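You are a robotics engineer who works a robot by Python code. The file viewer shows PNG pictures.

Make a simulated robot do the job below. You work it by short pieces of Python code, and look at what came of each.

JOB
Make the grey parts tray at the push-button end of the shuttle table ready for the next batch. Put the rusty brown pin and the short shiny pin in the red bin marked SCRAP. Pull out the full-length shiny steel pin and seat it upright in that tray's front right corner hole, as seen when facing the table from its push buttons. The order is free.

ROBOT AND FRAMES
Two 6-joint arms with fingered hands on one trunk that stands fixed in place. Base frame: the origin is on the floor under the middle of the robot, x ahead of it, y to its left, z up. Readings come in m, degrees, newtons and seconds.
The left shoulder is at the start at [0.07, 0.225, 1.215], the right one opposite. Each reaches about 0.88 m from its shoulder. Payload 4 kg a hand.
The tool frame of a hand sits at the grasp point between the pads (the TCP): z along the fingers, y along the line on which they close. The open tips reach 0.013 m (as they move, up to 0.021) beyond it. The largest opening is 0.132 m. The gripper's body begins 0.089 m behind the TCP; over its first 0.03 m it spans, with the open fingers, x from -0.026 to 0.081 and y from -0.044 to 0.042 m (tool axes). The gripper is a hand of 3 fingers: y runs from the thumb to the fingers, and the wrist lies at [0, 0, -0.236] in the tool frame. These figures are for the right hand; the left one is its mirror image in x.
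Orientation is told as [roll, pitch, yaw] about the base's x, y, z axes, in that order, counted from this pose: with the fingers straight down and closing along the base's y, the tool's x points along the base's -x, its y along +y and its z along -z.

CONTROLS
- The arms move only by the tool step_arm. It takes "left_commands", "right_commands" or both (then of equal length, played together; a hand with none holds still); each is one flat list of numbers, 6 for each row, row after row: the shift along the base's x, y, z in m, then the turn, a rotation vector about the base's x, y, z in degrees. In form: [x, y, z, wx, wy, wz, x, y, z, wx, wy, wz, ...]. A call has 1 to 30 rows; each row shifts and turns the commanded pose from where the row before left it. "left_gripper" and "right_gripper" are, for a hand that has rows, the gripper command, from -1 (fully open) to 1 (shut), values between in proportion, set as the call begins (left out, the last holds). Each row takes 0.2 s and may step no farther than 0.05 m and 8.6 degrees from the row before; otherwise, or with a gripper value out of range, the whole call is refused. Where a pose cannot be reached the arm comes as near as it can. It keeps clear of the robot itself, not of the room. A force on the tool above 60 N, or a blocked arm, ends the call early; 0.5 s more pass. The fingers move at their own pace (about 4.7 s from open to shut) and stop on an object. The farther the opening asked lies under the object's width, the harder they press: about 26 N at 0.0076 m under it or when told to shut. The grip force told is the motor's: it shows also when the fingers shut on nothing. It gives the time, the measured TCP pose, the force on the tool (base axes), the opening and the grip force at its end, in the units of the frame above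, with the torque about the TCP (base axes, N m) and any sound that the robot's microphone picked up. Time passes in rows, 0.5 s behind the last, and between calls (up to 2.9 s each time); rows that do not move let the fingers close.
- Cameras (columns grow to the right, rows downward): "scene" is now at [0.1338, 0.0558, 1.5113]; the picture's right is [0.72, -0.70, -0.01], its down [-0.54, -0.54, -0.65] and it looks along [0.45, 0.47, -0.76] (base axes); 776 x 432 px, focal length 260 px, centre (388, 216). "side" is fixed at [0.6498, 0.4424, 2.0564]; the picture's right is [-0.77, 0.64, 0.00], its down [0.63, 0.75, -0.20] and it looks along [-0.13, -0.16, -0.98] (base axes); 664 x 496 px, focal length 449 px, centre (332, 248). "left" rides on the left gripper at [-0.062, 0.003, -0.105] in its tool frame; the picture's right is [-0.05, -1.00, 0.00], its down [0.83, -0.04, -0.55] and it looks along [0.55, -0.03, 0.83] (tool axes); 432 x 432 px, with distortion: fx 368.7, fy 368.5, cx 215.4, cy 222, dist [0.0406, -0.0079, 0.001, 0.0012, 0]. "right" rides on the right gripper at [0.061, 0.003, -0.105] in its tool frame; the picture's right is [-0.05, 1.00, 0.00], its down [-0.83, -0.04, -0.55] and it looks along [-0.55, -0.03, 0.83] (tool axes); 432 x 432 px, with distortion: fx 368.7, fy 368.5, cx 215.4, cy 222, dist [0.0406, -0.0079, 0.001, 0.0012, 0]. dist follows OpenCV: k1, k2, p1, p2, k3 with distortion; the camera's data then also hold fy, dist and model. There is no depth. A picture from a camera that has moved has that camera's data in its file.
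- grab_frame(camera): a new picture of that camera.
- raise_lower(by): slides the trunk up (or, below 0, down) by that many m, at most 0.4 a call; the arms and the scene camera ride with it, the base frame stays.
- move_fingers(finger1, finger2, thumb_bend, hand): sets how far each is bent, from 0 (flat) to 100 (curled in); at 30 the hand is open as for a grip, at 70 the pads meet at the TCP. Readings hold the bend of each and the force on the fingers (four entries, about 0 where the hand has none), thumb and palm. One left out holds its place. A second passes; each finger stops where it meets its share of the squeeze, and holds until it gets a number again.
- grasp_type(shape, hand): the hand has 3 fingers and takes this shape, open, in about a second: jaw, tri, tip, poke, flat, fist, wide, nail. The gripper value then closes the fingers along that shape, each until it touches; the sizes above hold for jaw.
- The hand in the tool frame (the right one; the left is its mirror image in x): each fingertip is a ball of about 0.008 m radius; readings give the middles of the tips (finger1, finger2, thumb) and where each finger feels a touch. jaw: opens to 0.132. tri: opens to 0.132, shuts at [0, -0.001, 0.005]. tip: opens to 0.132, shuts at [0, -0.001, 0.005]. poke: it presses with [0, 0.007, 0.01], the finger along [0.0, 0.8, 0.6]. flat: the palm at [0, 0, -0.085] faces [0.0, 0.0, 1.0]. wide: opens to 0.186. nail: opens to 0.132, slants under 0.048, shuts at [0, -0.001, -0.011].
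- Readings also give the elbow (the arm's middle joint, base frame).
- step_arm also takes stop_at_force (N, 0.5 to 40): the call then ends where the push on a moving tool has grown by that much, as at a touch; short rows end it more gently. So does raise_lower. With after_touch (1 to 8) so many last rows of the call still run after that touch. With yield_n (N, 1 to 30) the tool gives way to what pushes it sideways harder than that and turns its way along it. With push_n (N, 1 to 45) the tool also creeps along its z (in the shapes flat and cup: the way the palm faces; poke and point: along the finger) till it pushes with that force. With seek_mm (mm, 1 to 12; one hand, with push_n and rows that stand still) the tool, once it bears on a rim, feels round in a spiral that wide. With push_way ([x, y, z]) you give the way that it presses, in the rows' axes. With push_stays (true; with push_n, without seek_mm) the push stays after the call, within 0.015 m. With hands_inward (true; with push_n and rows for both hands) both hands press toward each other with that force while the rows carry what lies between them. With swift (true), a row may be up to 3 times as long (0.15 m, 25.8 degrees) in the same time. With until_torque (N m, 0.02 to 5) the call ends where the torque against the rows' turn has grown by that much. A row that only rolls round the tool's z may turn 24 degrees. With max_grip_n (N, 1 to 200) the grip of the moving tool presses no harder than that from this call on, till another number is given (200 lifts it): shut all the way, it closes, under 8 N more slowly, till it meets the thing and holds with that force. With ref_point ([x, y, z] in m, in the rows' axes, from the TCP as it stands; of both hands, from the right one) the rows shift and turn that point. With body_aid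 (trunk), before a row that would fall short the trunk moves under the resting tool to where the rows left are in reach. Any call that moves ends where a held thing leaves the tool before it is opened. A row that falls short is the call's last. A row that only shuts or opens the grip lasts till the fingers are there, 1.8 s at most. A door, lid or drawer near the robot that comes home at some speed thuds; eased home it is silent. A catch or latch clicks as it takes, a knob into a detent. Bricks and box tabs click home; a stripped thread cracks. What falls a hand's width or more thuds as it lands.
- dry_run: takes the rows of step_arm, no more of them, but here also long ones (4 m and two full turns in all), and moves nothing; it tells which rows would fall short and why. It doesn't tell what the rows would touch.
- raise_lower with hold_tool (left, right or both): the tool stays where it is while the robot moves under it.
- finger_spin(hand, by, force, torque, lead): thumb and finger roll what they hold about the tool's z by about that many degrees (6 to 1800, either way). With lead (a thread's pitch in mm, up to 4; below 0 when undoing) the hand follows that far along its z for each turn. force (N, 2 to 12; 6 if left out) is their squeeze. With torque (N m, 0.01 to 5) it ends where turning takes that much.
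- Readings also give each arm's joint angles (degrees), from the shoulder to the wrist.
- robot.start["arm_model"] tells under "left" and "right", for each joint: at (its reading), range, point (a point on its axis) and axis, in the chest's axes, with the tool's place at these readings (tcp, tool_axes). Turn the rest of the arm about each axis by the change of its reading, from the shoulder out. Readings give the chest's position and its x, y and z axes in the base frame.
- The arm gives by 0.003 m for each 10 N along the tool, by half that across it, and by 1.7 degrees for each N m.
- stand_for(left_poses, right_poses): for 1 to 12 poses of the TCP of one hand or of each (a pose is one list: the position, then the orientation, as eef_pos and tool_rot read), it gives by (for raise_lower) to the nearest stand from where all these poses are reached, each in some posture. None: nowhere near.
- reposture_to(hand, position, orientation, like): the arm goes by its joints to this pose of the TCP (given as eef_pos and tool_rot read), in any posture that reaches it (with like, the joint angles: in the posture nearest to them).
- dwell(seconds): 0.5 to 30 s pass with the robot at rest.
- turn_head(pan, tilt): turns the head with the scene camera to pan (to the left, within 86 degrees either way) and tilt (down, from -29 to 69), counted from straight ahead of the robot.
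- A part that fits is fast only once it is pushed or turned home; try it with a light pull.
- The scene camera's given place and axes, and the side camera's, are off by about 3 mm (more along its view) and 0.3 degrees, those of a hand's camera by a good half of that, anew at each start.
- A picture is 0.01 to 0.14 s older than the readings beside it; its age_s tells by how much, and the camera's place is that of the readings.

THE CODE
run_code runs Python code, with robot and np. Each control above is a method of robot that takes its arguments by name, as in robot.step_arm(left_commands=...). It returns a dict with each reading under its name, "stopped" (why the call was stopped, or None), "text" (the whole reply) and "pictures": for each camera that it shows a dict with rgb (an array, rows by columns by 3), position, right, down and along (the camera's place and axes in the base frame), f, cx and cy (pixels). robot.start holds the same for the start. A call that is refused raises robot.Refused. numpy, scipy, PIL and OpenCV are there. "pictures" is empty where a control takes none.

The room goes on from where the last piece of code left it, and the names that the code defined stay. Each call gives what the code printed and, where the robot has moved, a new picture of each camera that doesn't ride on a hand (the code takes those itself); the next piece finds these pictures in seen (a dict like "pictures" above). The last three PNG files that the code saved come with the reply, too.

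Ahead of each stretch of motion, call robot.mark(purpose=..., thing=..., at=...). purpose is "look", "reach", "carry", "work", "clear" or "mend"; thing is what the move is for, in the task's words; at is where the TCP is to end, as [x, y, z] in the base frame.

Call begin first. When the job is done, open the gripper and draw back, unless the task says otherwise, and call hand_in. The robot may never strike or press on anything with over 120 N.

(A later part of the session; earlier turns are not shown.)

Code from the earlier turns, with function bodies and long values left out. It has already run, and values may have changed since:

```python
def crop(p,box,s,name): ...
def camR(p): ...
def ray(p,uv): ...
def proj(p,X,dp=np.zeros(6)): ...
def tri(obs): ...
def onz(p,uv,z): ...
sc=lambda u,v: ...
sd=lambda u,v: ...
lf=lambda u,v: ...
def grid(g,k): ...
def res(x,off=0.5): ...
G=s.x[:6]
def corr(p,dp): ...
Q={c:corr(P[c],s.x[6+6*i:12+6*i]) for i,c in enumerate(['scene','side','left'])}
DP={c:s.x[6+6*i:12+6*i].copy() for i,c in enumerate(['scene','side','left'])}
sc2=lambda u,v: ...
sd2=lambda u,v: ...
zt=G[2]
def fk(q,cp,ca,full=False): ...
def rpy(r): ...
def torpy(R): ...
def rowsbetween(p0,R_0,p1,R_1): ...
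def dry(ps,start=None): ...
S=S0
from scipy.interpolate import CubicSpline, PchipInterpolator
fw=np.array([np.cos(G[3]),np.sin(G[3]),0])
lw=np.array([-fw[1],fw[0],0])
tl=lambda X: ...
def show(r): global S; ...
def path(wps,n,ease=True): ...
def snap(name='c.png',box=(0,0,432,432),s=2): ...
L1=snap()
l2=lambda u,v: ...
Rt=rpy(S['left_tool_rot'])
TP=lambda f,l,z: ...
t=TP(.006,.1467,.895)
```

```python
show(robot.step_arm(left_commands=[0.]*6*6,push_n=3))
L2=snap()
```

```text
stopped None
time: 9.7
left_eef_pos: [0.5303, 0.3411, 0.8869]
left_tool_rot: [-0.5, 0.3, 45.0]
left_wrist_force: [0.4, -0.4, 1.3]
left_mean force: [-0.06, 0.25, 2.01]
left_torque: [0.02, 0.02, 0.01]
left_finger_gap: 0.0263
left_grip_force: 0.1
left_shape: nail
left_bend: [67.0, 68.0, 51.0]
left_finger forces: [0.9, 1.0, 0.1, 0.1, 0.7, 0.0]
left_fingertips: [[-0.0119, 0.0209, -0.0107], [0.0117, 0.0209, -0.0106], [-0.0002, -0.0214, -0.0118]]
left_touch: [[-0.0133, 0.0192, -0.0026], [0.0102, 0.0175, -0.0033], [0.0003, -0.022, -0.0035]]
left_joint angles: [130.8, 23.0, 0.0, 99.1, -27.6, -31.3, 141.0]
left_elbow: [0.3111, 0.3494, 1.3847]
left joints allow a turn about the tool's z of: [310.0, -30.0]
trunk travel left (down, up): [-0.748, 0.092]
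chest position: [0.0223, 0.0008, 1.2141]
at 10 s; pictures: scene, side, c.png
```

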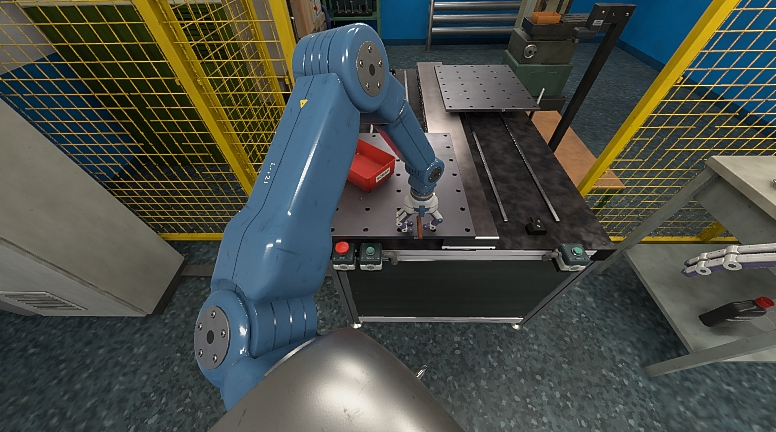

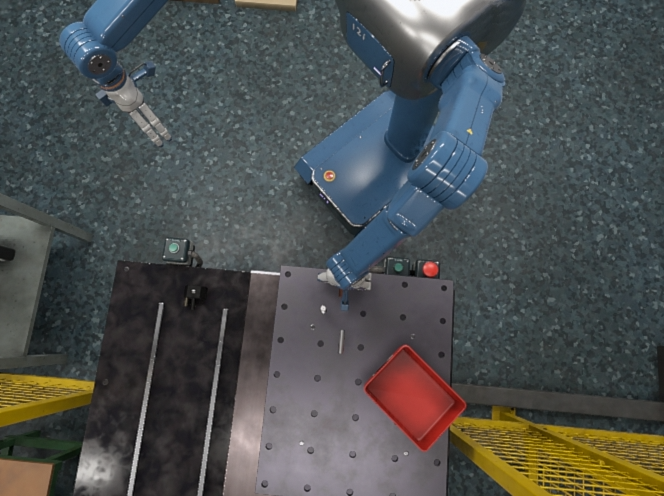

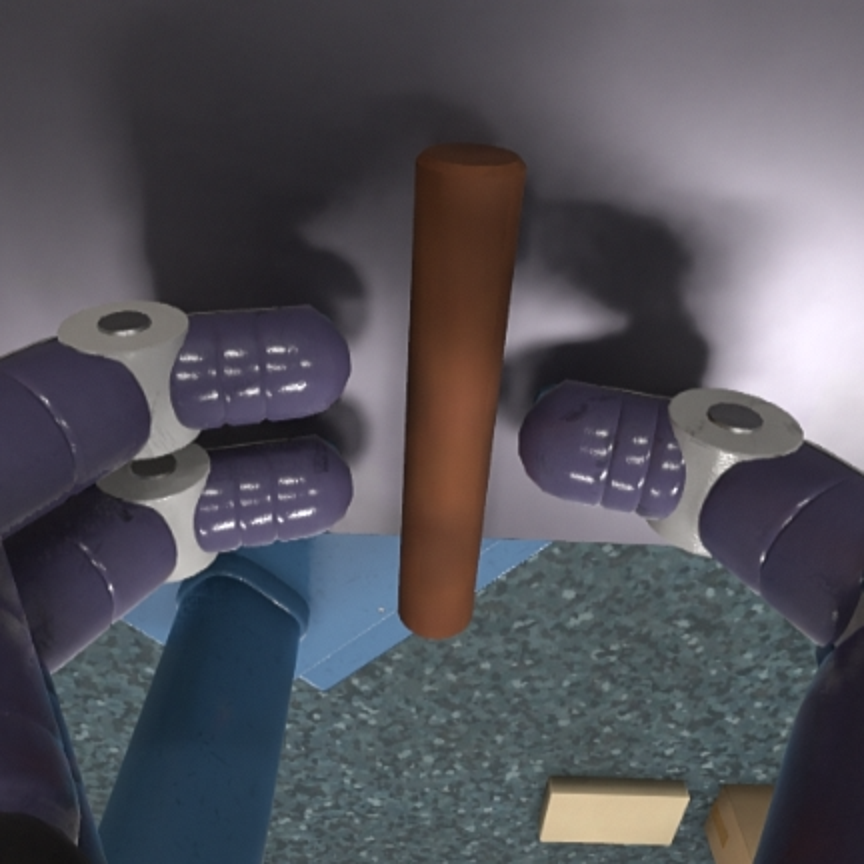

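```python
r=robot.step_arm(left_commands=[0.]*6*6,left_gripper=1,max_grip_n=6,push_n=3);show(r)
L3=snap()
crop(robot.grab_frame(camera='side')['pictures']['side'],(275,255,375,365),9,'b.png')
```

```text
stopped None
time: 12.4
left_eef_pos: [0.5303, 0.3411, 0.8864]
left_tool_rot: [-0.5, 0.2, 45.0]
left_wrist_force: [-0.1, -0.8, 3.7]
left_mean force: [0.03, 0.26, 2.4]
left_torque: [-0.01, 0.0, 0.01]
left_finger_gap: 0.0102
left_grip_force: 5.9
left_shape: nail
left_bend: [73.0, 73.0, 56.0]
left_finger forces: [3.4, 3.4, 0.0, 0.0, 6.1, 0.0]
left_fingertips: [[-0.0116, 0.0107, -0.0116], [0.0123, 0.0131, -0.0115], [0.0001, -0.015, -0.0118]]
left_touch: [[-0.0126, 0.0069, -0.0087], [0.0124, 0.0072, -0.0088], [0.0, -0.01, -0.0109]]
left_joint angles: [130.7, 23.1, 0.0, 99.1, -27.6, -31.2, 141.0]
left_elbow: [0.3111, 0.3494, 1.3847]
left joints allow a turn about the tool's z of: [310.0, -30.0]
trunk travel left (down, up): [-0.748, 0.092]
chest position: [0.0223, 0.0007, 1.2141]
at 12 s; pictures: scene, side, c.png, b.png
```

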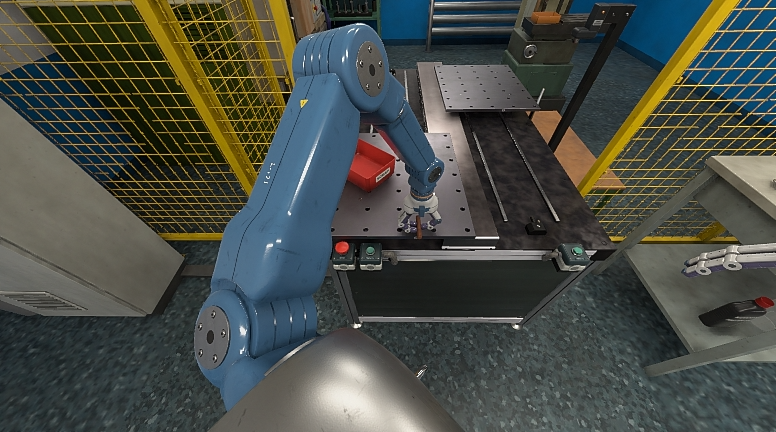

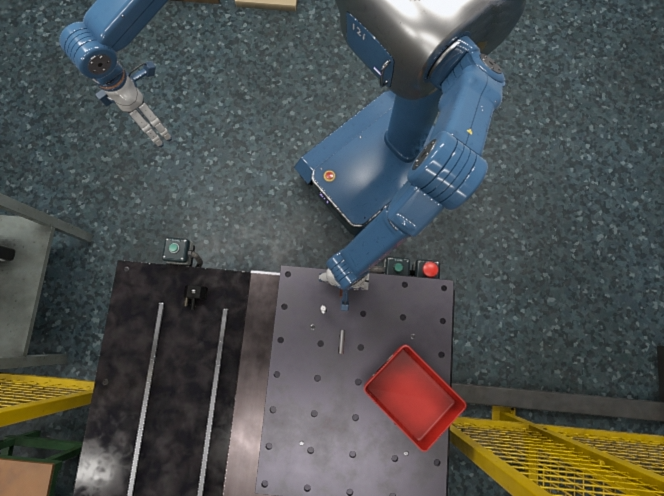

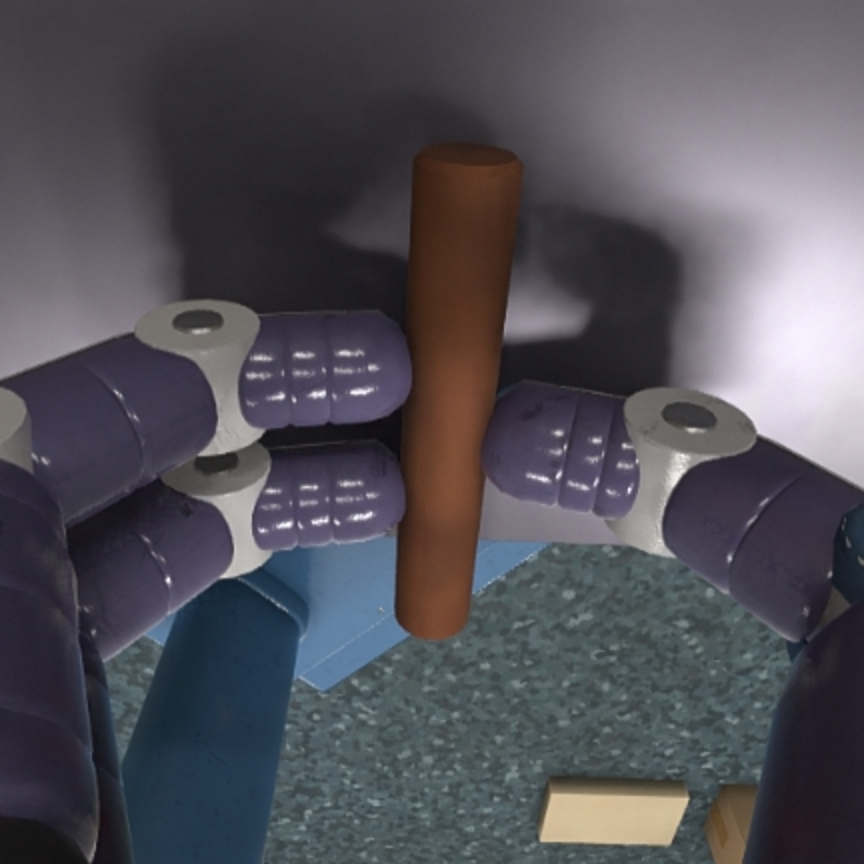

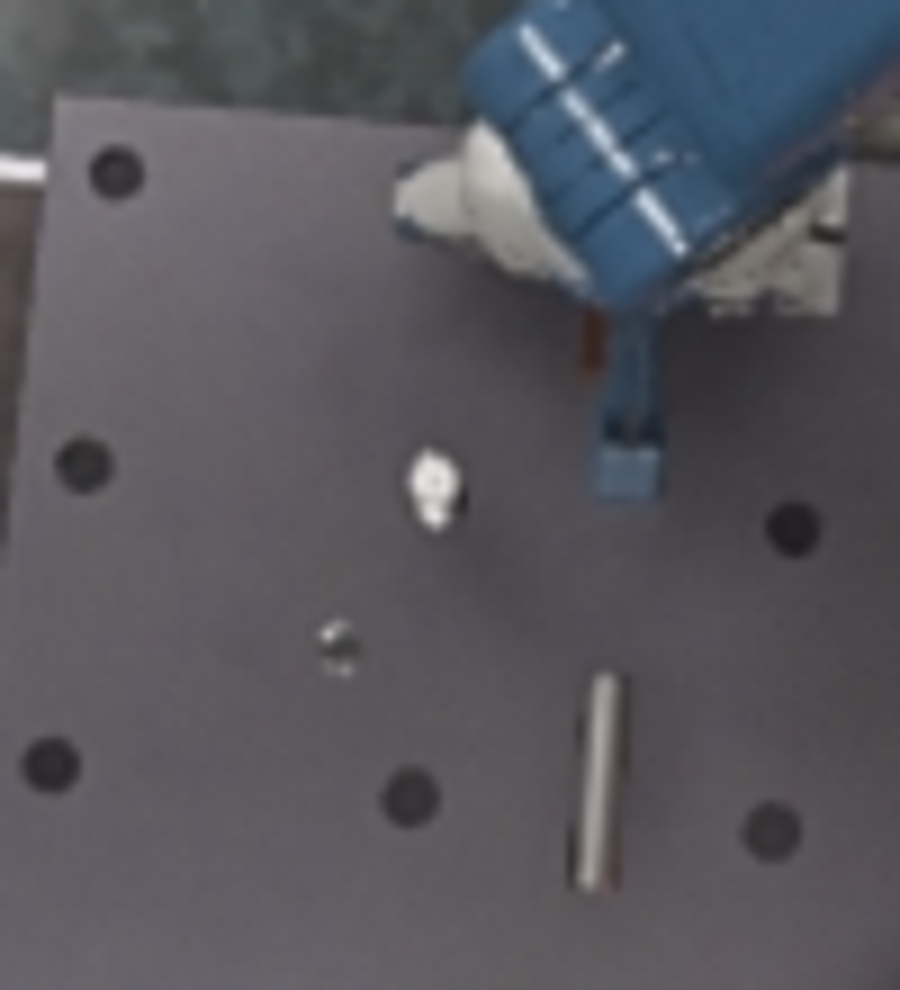

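```python
print('floor',tri([(Q['scene'],sc(188,168)+.5),(Q['side'],sd(675,802)+.5)]))
robot.mark(purpose='carry',thing='rusty brown pin',at=[.585,.662,.903])
show(robot.step_arm(left_commands=[0,0,.008,0,0,0]*3))
if S['left_finger_gap']>.007 and not S['stopped']:
    rows=path([[.531,.36,.975,0,0,44],[.555,.50,1.005,7,-7,25],[.583,.65,.995,14,-12,6],[.585,.662,.96,14,-12,5]],18)
    d=robot.dry_run(left_commands=rows+[0,0,-.06,0,0,0]);print(d['text'])
    if 'every row is in reach' in d['text']:
        show(robot.step_arm(left_commands=rows))
L4=snap()
crop(robot.grab_frame(camera='side')['pictures']['side'],(300,300,500,480),5,'b.png')
```

```text
floor (array([0.64174501, 0.75629721, 0.89119217]), [array([0.2, 0. ]), array([0.3, 0. ])])
stopped None
time: 13.4
left_eef_pos: [0.5302, 0.341, 0.9094]
left_tool_rot: [-0.5, 0.3, 45.0]
left_wrist_force: [0.6, -0.5, -0.2]
left_torque: [0.01, 0.03, 0.01]
left_finger_gap: 0.0098
left_grip_force: 6.3
left_shape: nail
left_bend: [73.0, 73.0, 56.0]
left_finger forces: [2.2, 2.1, 0.1, 0.1, 4.5, 0.1]
left_fingertips: [[-0.012, 0.0116, -0.0109], [0.0123, 0.0131, -0.0115], [0.0001, -0.015, -0.0118]]
left_touch: [[-0.0105, 0.0043, -0.0104], [0.0121, 0.0046, -0.0114], [-0.0003, -0.0082, -0.0124]]
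left_joint angles: [134.4, 23.7, 0.0, 100.3, -28.5, -33.9, 141.6]
left_elbow: [0.3017, 0.3566, 1.3989]
left joints allow a turn about the tool's z of: [310.0, -30.0]
trunk travel left (down, up): [-0.748, 0.092]
chest position: [0.0227, 0.0009, 1.2141]
every row is in reach
left fingertips at the last pose, as now bent (base frame): [[0.593, 0.671, 0.916], [0.569, 0.67, 0.911], [0.585, 0.645, 0.908]]
stopped stopped in row 9 (left hand): the held thing left the tool; the commanded pose is now the measured one
time: 15.6
left_eef_pos: [0.5489, 0.4832, 1.0066]
left_tool_rot: [5.9, -6.2, 27.4]
left_wrist_force: [0.0, 0.0, -0.7]
left_torque: [0.0, 0.0, 0.04]
left_finger_gap: 0.0002
left_grip_force: 1.3
left_shape: nail
left_bend: [75.0, 75.0, 87.0]
left_finger forces: [0.0, 0.0, 0.0, 0.1, 0.1, 0.0]
left_fingertips: [[-0.0123, 0.0061, -0.0112], [0.012, 0.0061, -0.0117], [-0.0002, -0.0088, -0.0112]]
left_joint angles: [145.9, 38.8, 0.0, 89.2, -48.7, -52.9, 123.1]
left_elbow: [0.2382, 0.4262, 1.4069]
left joints allow a turn about the tool's z of: [290.0, -50.0]
trunk travel left (down, up): [-0.748, 0.092]
chest position: [0.0219, 0.0012, 1.2144]
heard: thud
stopped in row 9 (left hand): the held thing left the tool; the commanded pose is now the measured one
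at 16 s; pictures: scene, side, c.png, b.png
```

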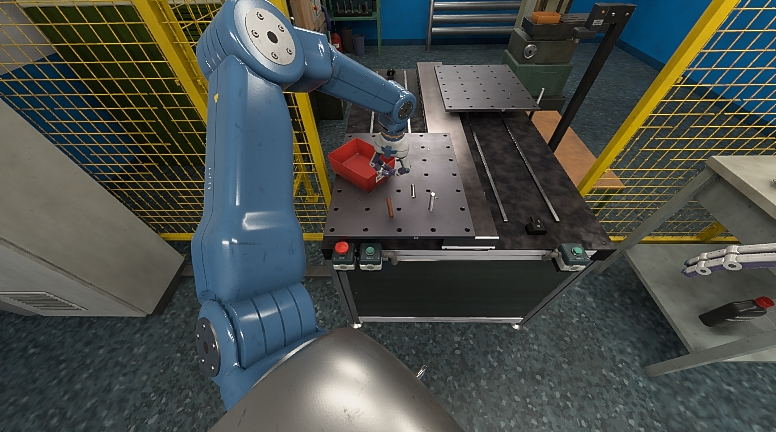

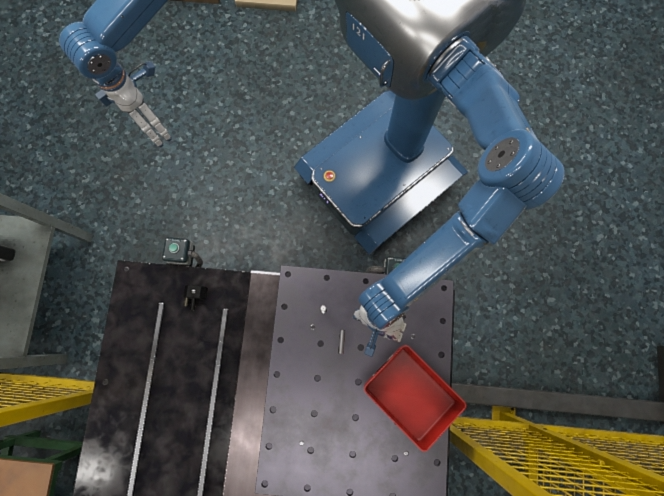

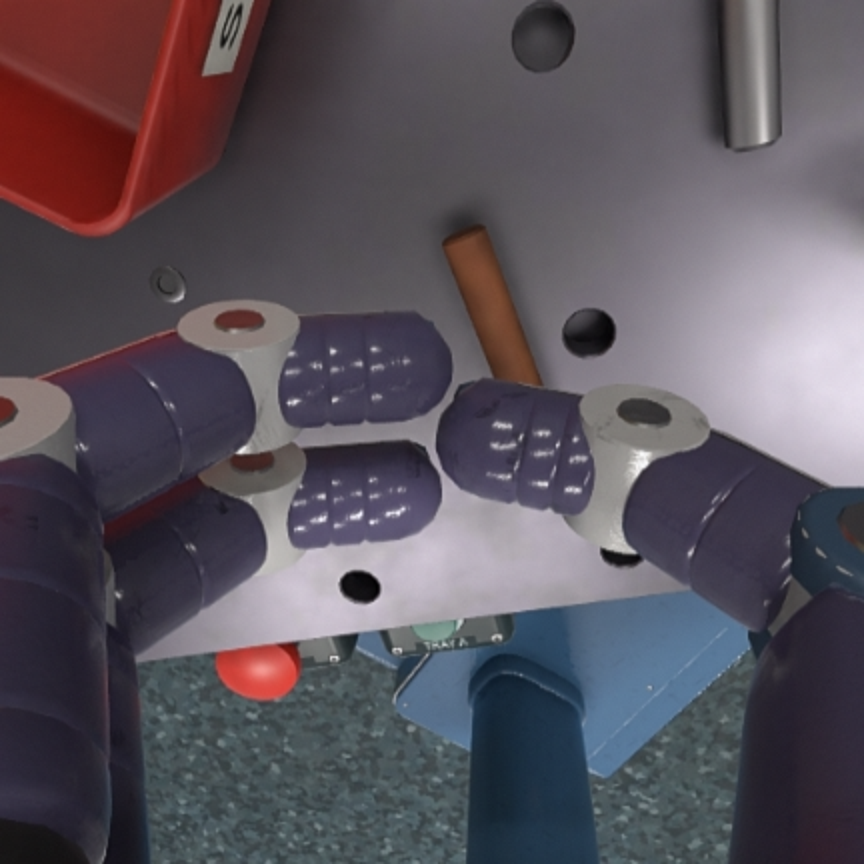

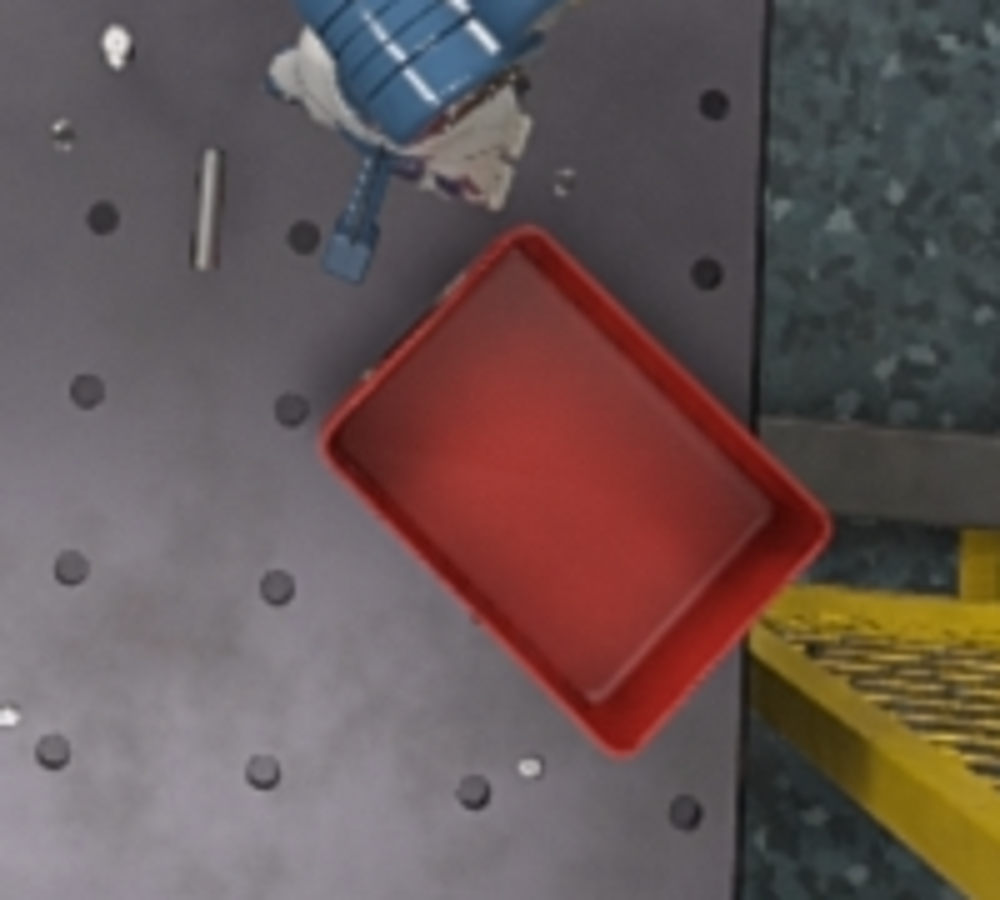

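```python
def getc(c):
    p=robot.grab_frame(camera=c)['pictures'][c];return corr(p,DP[c])
C=getc('scene');crop(C,(370,175,450,250),12,'a.png')
L5=snap()
print(C['position'])
for uv in [(443,243),(487,229),(496,378),(541,378)]: print(uv,tl(onz(L5,l2(*uv),.897)))
for uv in [(589,332),(543,36),(360,586)]: print('hole',uv,tl(onz(L5,l2(*uv),.890)))
for uv in [(723,140),(781,133),(719,2),(779,2)]: print('short',uv,tl(onz(L5,l2(*uv),.897)))
```

```text
[0.13269394 0.05416052 1.51247815]
(443, 243) [0.1244 0.2409 0.897 ]
(487, 229) [0.1255 0.2274 0.897 ]
(496, 378) [0.0793 0.2341 0.897 ]
(541, 378) [0.0764 0.2201 0.897 ]
hole (589, 332) [0.086  0.2031 0.89  ]
hole (543, 36) [0.1698 0.2033 0.89  ]
hole (360, 586) [0.0016 0.3043 0.89  ]
short (723, 140) [0.1339 0.1615 0.897 ]
short (781, 133) [0.1321 0.1472 0.897 ]
short (719, 2) [0.1659 0.1606 0.897 ]
short (779, 2) [0.1623 0.1469 0.897 ]
at 16 s; pictures: a.png, c.png
```

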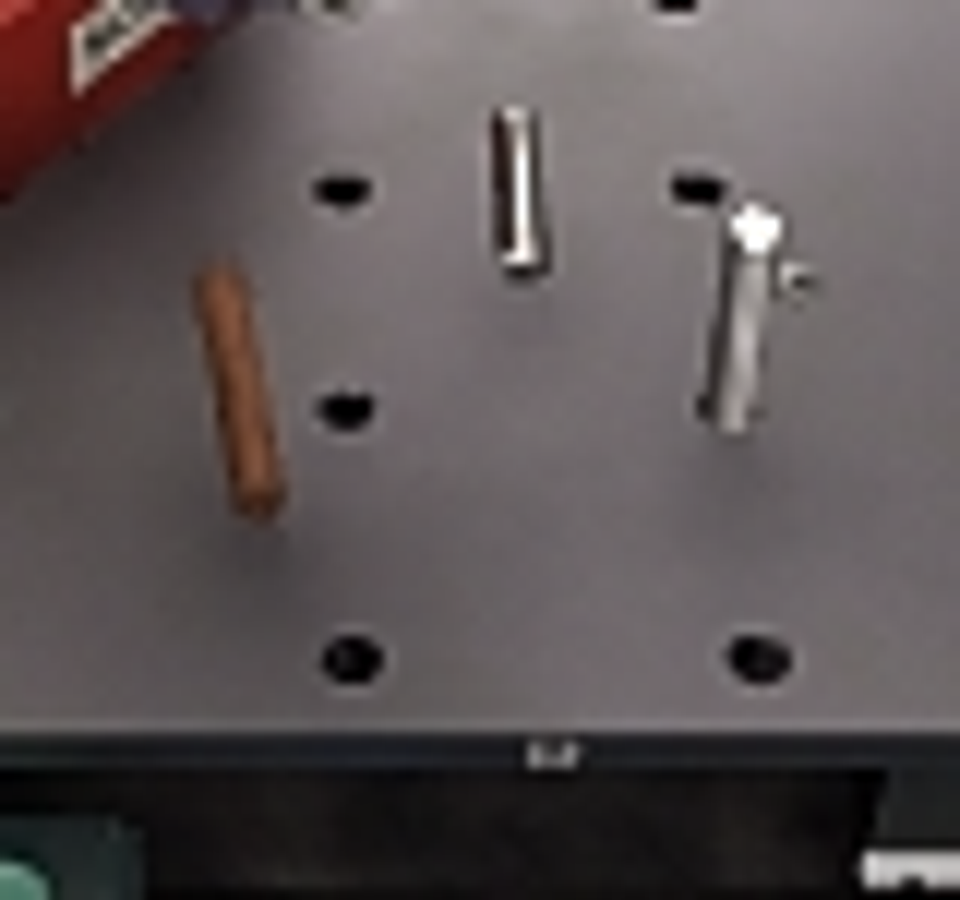

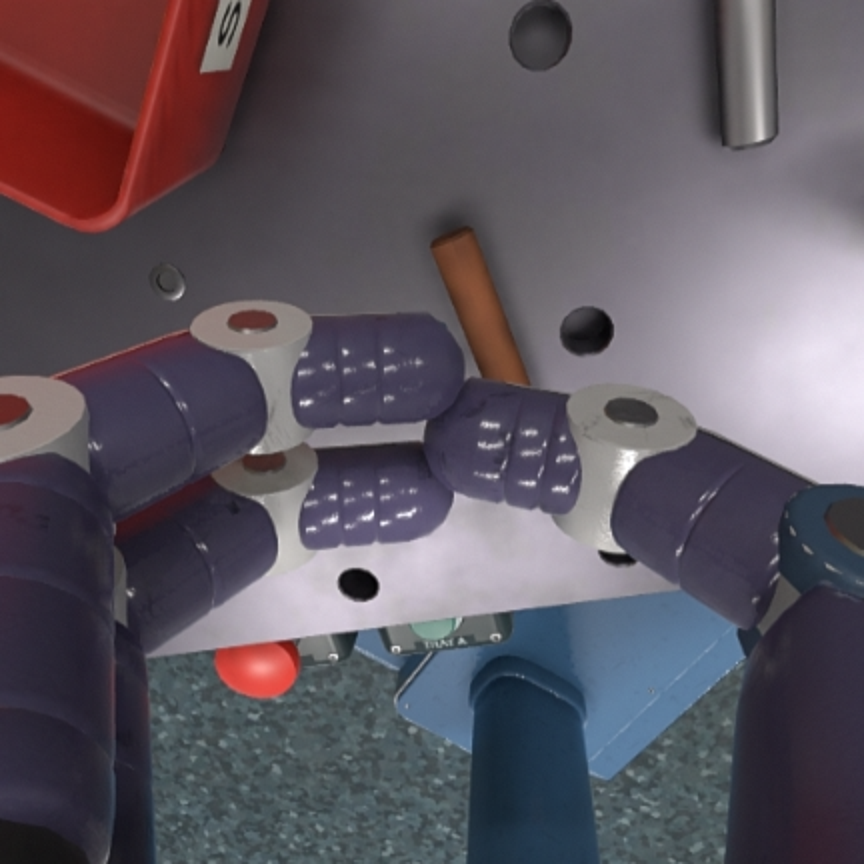

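```python
for uv in [(431,245),(474,231),(483,378),(528,378)]: print(uv,tl(onz(L5,l2(*uv),.897)))
for uv in [(586,330),(540,35),(358,584)]: print('hole',uv,tl(onz(L5,l2(*uv),.890)))
sc3=lambda u,v:np.array([370+u/12,175+v/12])
print(tl(onz(C,sc3(219,278),.897)),tl(onz(C,sc3(259,503),.897)),tl(onz(C,sc3(347,410),.89)))
print('bin corners',[tl(np.array(x)) for x in [(.524,.558,.958),(.665,.572,.958)]])
L6=snap()
print(np.abs(L6['rgb'].astype(float)-L5['rgb']).mean())
```

```text
(431, 245) [0.1246 0.2445 0.897 ]
(474, 231) [0.1258 0.2312 0.897 ]
(483, 378) [0.0801 0.2382 0.897 ]
(528, 378) [0.0772 0.2242 0.897 ]
hole (586, 330) [0.0868 0.2039 0.89  ]
hole (540, 35) [0.1702 0.204  0.89  ]
hole (358, 584) [0.0027 0.3048 0.89  ]
[0.1253 0.2392 0.897 ] [0.0439 0.228  0.897 ] [0.0826 0.2045 0.89  ]
bin corners [array([0.1543, 0.3057, 0.958 ]), array([0.264, 0.216, 0.958])]
2.2156760831047095
at 16 s; pictures: c.png
```

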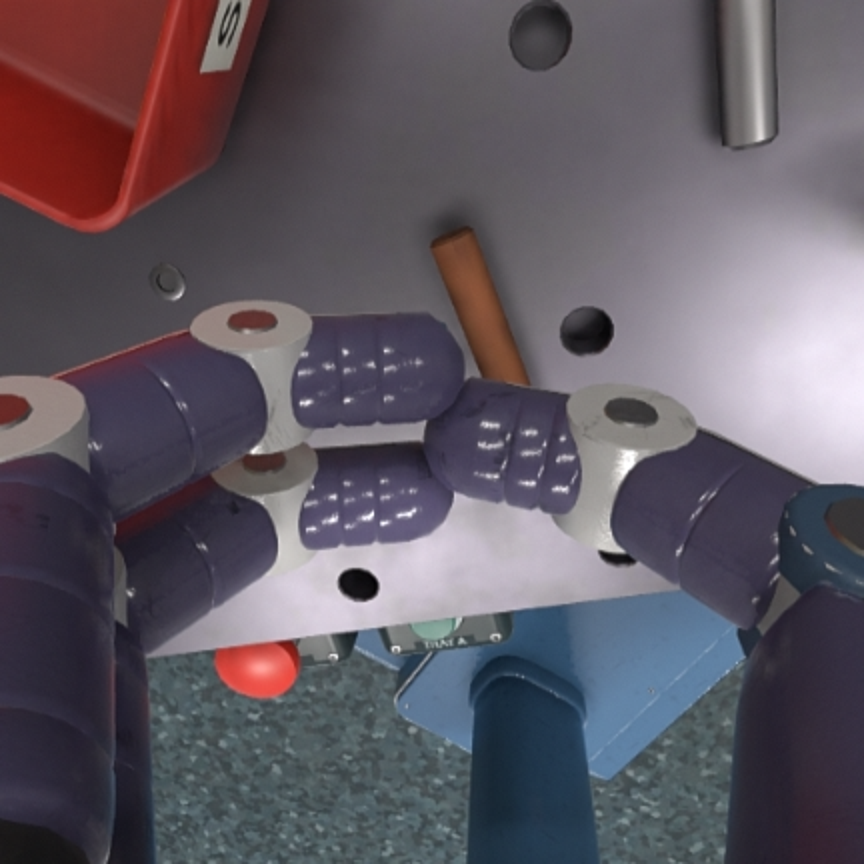

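```python
t=TP(.0855,.2328,.906)
robot.mark(purpose='mend',thing='rusty brown pin',at=[float(x) for x in t])
robot.grasp_type(shape='jaw',hand='left')
S=robot.grab_frame(camera='left') if False else S
rows=path([[t[0]+.002,t[1]+.002,.985,0,0,50],[t[0],t[1],.93,0,0,53]],16)
d=robot.dry_run(left_commands=rows);print(d['text'])
if 'every row is in reach' in d['text']:
    show(robot.step_arm(left_commands=rows,left_gripper=1-2*.024/.132,max_grip_n=15))
L7=snap()
```

```text
every row is in reach
left fingertips at the last pose, as now bent (base frame): [[0.476, 0.51, 0.924], [0.463, 0.49, 0.924], [0.586, 0.412, 0.925]]
stopped None
time: 21.1
left_eef_pos: [0.5278, 0.4568, 0.9292]
left_tool_rot: [0.0, -0.1, 52.8]
left_wrist_force: [-0.1, -0.5, 0.2]
left_torque: [0.0, -0.03, 0.02]
left_finger_gap: 0.0245
left_grip_force: 0.0
left_shape: jaw
left_bend: [63.0, 63.0, 63.0]
left_finger forces: [0.0, 0.1, 0.0, 0.0, 0.0, 0.0]
left_fingertips: [[-0.012, 0.0193, 0.0043], [0.0122, 0.0205, 0.0051], [0.0003, -0.0213, 0.0043]]
left_joint angles: [137.7, 41.1, 0.0, 90.2, -41.2, -46.4, 143.0]
left_elbow: [0.2539, 0.4373, 1.3774]
left joints allow a turn about the tool's z of: [310.0, -30.0]
trunk travel left (down, up): [-0.748, 0.092]
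chest position: [0.0233, 0.0012, 1.2142]
at 21 s; pictures: scene, side, c.png
```

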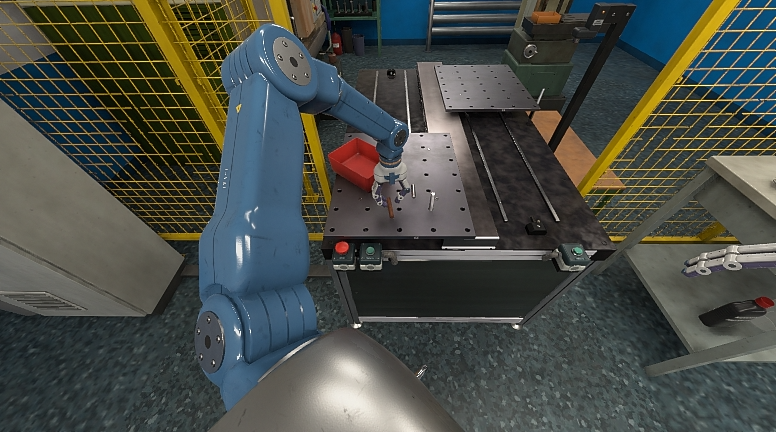

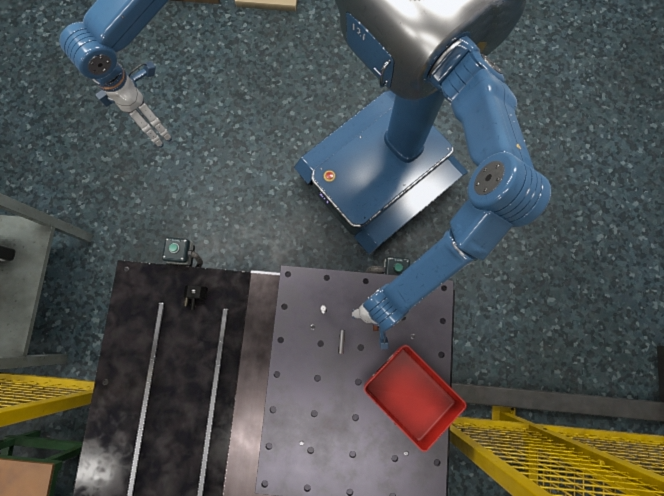

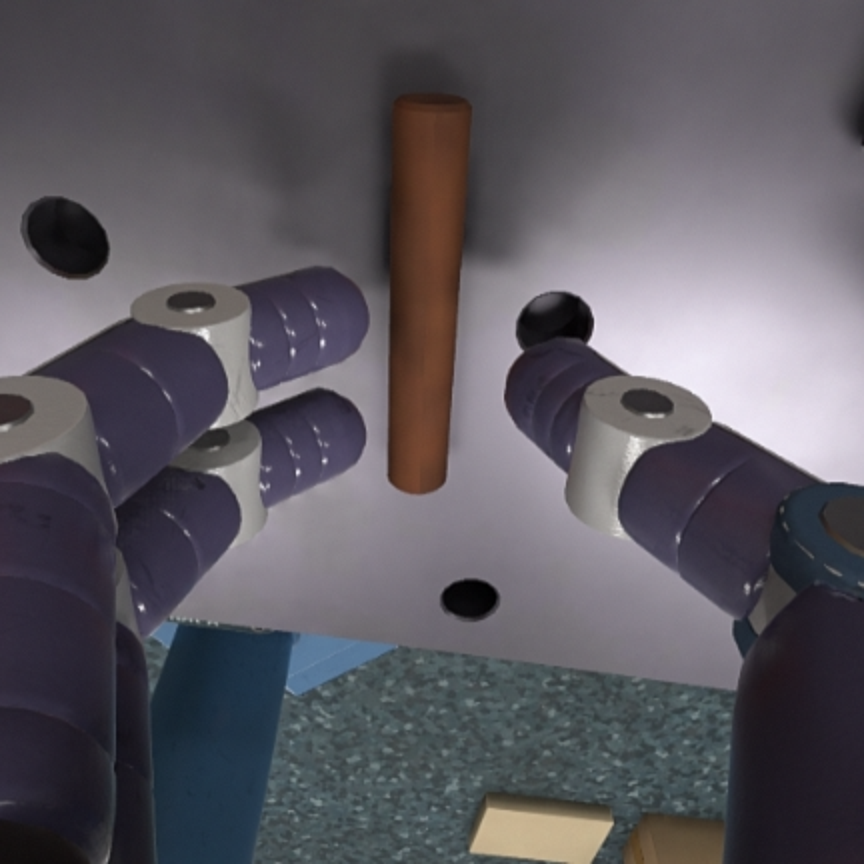

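```python
def totool(X): return ((np.array(X)-S['left_eef_pos'])@rpy(S['left_tool_rot'])).round(4)
def fromtool(X): return np.array(X)@rpy(S['left_tool_rot']).T+S['left_eef_pos']
for uv in [(393,110),(472,112),(389,476),(447,479)]: print(uv,totool(onz(L7,l2(*uv),.897)))
for uv in [(369,318),(367,432),(504,390)]: print('tip edge',uv,totool(onz(L7,l2(*uv),.9292-.0047)))
for uv in [(555,323),(65,237),(470,599)]: print('hole',uv,tl(onz(L7,l2(*uv),.890)))
```

```text
(393, 110) [-0.0381  0.007   0.0323]
(472, 112) [-0.0385 -0.0066  0.0323]
(389, 476) [0.0404 0.006  0.0321]
(447, 479) [ 0.0406 -0.0076  0.0321]
tip edge (369, 318) [-0.0116  0.0091  0.0047]
tip edge (367, 432) [0.0106 0.0093 0.0047]
tip edge (504, 390) [ 0.0006 -0.0143  0.0047]
hole (555, 323) [0.0863 0.203  0.89  ]
hole (65, 237) [0.0856 0.3038 0.89  ]
hole (470, 599) [0.0022 0.2028 0.89  ]
at 21 s; pictures: none, as the robot has not moved
```

```python
t=fromtool([.001,.002,0]);t[2]=.9035
show(robot.step_arm(left_commands=path([[*t,0,0,53.3]],5)))
show(robot.step_arm(left_commands=[0.]*6*5,push_n=4))
L8=snap('a.png')
if S['left_mean force'][2]>1.5:
    show(robot.step_arm(left_commands=[0.]*6*4,left_gripper=1,max_grip_n=15,push_n=4))
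    L9=snap()
```

```text
stopped None
time: 22.4
left_eef_pos: [0.525, 0.4564, 0.9038]
left_tool_rot: [0.0, 0.2, 53.5]
left_wrist_force: [-1.1, -0.6, 2.0]
left_torque: [0.02, 0.01, -0.02]
left_finger_gap: 0.0245
left_grip_force: 0.0
left_shape: jaw
left_bend: [63.0, 63.0, 63.0]
left_finger forces: [0.6, 0.3, 0.0, 0.0, 0.1, 0.0]
left_fingertips: [[-0.012, 0.0193, 0.0043], [0.0122, 0.0205, 0.0051], [0.0003, -0.0213, 0.0043]]
left_touch: [[-0.0128, 0.0187, 0.0138], [0.0107, 0.0191, 0.0139], -]
left_joint angles: [134.0, 40.8, 0.0, 89.8, -40.7, -43.2, 143.2]
left_elbow: [0.2663, 0.4358, 1.3629]
left joints allow a turn about the tool's z of: [310.0, -30.0]
trunk travel left (down, up): [-0.748, 0.092]
chest position: [0.0233, 0.0013, 1.2142]
stopped None
time: 23.5
left_eef_pos: [0.5249, 0.4565, 0.9039]
left_tool_rot: [0.1, 0.1, 53.5]
left_wrist_force: [-0.8, 0.5, 5.0]
left_mean force: [-0.52, -0.33, 3.43]
left_torque: [0.04, 0.05, -0.03]
left_finger_gap: 0.0235
left_grip_force: 0.0
left_shape: jaw
left_bend: [63.0, 63.0, 63.0]
left_finger forces: [2.0, 2.6, 0.0, 0.1, 0.2, 0.0]
left_fingertips: [[-0.012, 0.0193, 0.0043], [0.0122, 0.0205, 0.0051], [0.0003, -0.0213, 0.0043]]
left_touch: [[-0.0119, 0.0184, 0.014], [0.0115, 0.0196, 0.0138], -]
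left_joint angles: [133.8, 40.8, 0.0, 89.6, -40.6, -43.2, 143.1]
left_elbow: [0.2676, 0.4343, 1.3595]
left joints allow a turn about the tool's z of: [310.0, -30.0]
trunk travel left (down, up): [-0.748, 0.092]
chest position: [0.0238, -0.0004, 1.2152]
stopped None
time: 25.7
left_eef_pos: [0.5253, 0.4551, 0.9041]
left_tool_rot: [-0.1, 0.0, 53.4]
left_wrist_force: [1.0, -2.1, 3.9]
left_mean force: [1.84, -2.24, 2.4]
left_torque: [-0.07, -0.07, -0.06]
left_finger_gap: 0.0109
left_grip_force: 14.6
left_shape: jaw
left_bend: [71.0, 71.0, 64.0]
left_finger forces: [6.3, 6.1, 0.1, 0.0, 15.2, 0.0]
left_fingertips: [[-0.0126, 0.006, 0.0041], [0.012, 0.0068, 0.0041], [-0.0002, -0.0192, 0.0035]]
left_touch: [[-0.0113, 0.001, 0.0049], [0.0123, 0.0012, 0.0059], [-0.0004, -0.0142, 0.0086]]
left_joint angles: [133.7, 40.8, 0.0, 89.7, -40.4, -42.8, 142.9]
left_elbow: [0.268, 0.435, 1.3631]
left joints allow a turn about the tool's z of: [310.0, -30.0]
trunk travel left (down, up): [-0.748, 0.092]
chest position: [0.0242, -0.0007, 1.2152]
at 26 s; pictures: scene, side, a.png, c.png
```

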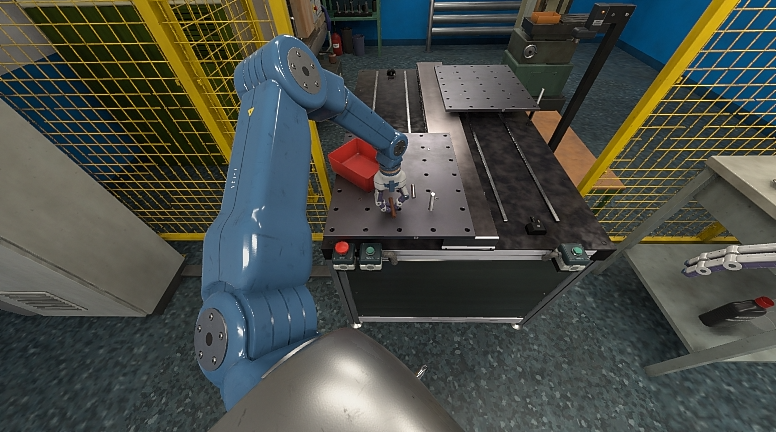

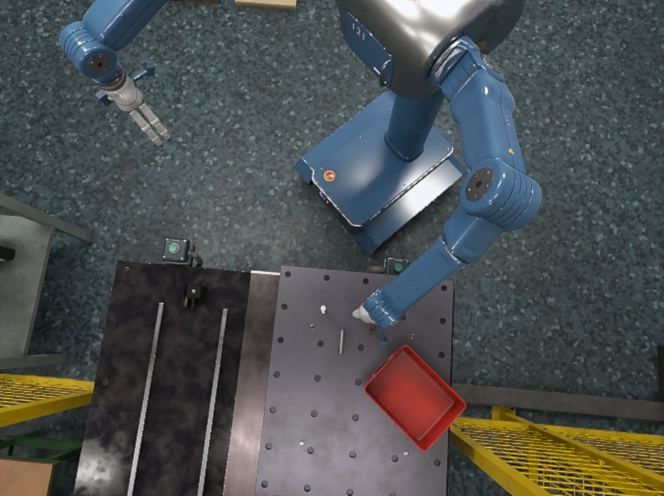

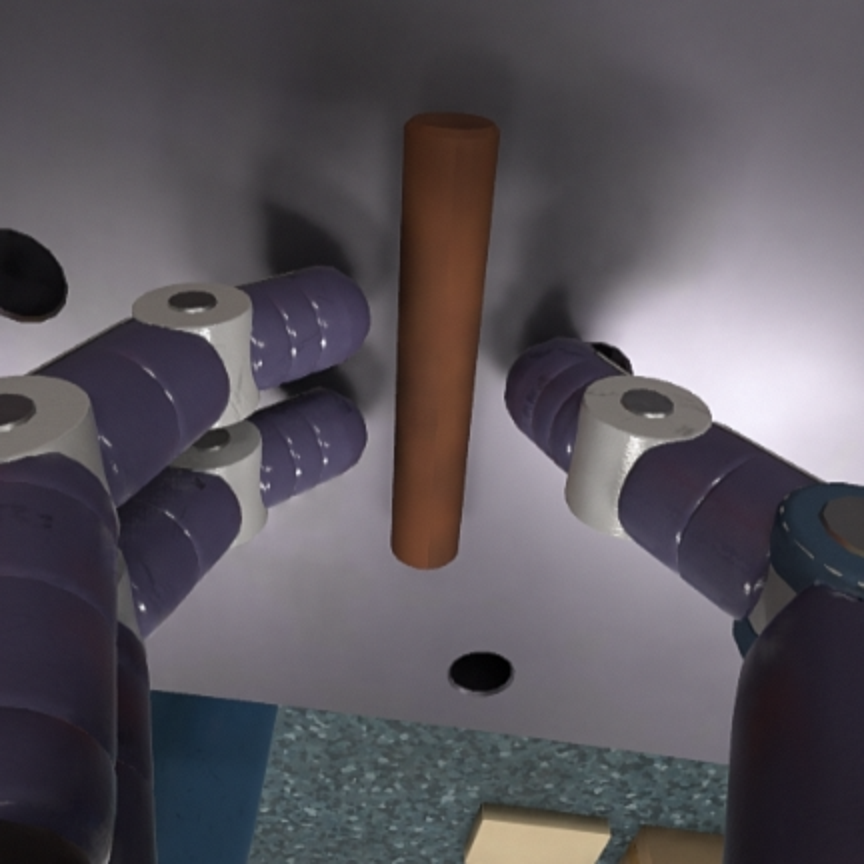

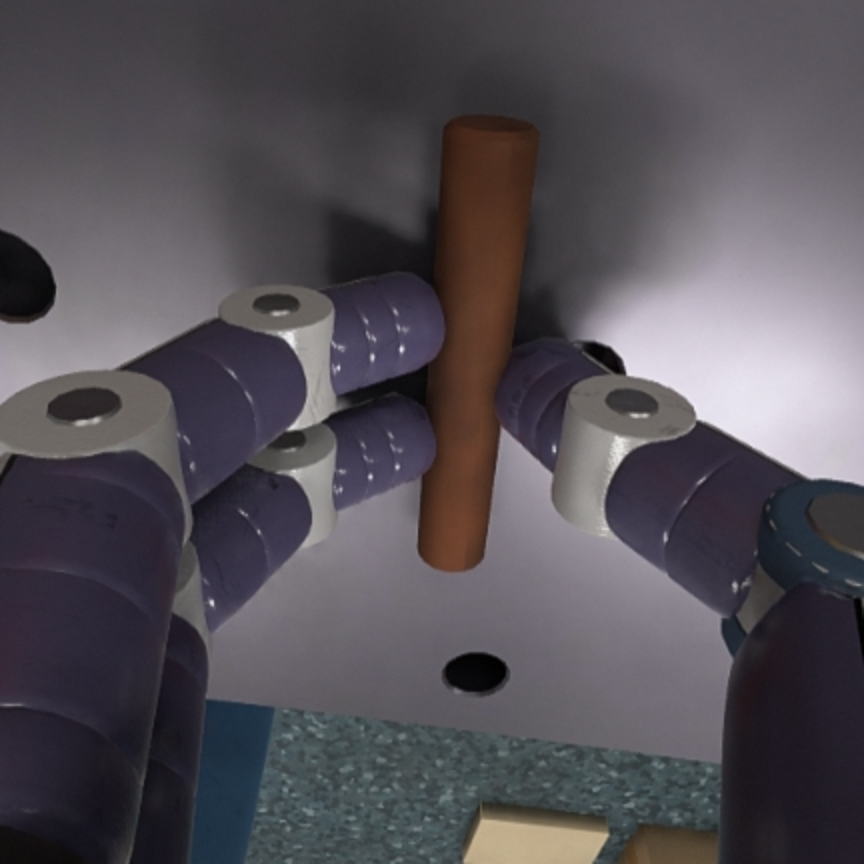

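```python
robot.mark(purpose='carry',thing='rusty brown pin',at=[.585,.662,.92])
show(robot.step_arm(left_commands=[0,0,.005,0,0,0]*3))
La=snap('a.png',(150,40,330,310),4)
show(robot.dwell(seconds=1.5))
Lb=snap('b.png',(150,40,330,310),4)
```

```text
stopped None
time: 26.8
left_eef_pos: [0.5258, 0.4565, 0.9159]
left_tool_rot: [0.2, 0.1, 53.4]
left_wrist_force: [0.0, 0.1, -0.2]
left_torque: [0.01, -0.01, -0.02]
left_finger_gap: 0.0103
left_grip_force: 15.0
left_shape: jaw
left_bend: [71.0, 71.0, 64.0]
left_finger forces: [6.3, 6.2, 0.1, 0.0, 11.9, 0.1]
left_fingertips: [[-0.0116, 0.007, 0.0041], [0.012, 0.0068, 0.0041], [-0.0004, -0.0184, 0.0046]]
left_touch: [[-0.0106, 0.0011, 0.0048], [0.013, 0.0006, 0.0049], [0.0005, -0.0116, 0.0062]]
left_joint angles: [135.9, 41.2, 0.0, 90.1, -41.3, -44.9, 143.5]
left_elbow: [0.2595, 0.4371, 1.3695]
left joints allow a turn about the tool's z of: [310.0, -30.0]
trunk travel left (down, up): [-0.748, 0.092]
chest position: [0.0239, 0.0014, 1.2146]
stopped None
time: 28.3
left_eef_pos: [0.5262, 0.4569, 0.9158]
left_tool_rot: [0.2, 0.1, 53.4]
left_wrist_force: [-0.2, -0.6, -1.7]
left_mean force: [0.1, 0.03, -1.0]
left_torque: [0.03, 0.01, 0.04]
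left_finger_gap: 0.0103
left_grip_force: 14.8
left_shape: jaw
left_bend: [71.0, 71.0, 64.0]
left_finger forces: [6.3, 6.2, 0.2, 0.0, 11.8, 0.0]
left_fingertips: [[-0.0116, 0.007, 0.0041], [0.012, 0.0068, 0.0041], [-0.0004, -0.0184, 0.0046]]
left_touch: [[-0.0107, 0.0008, 0.0052], [0.0123, 0.0015, 0.0052], [0.0007, -0.0121, 0.0061]]
left_joint angles: [135.8, 41.2, 0.0, 89.9, -41.1, -44.9, 143.3]
left_elbow: [0.2596, 0.4403, 1.3689]
trunk travel left (down, up): [-0.748, 0.092]
chest position: [0.0239, 0.0012, 1.2146]
at 28 s; pictures: scene, side, a.png, b.png
```

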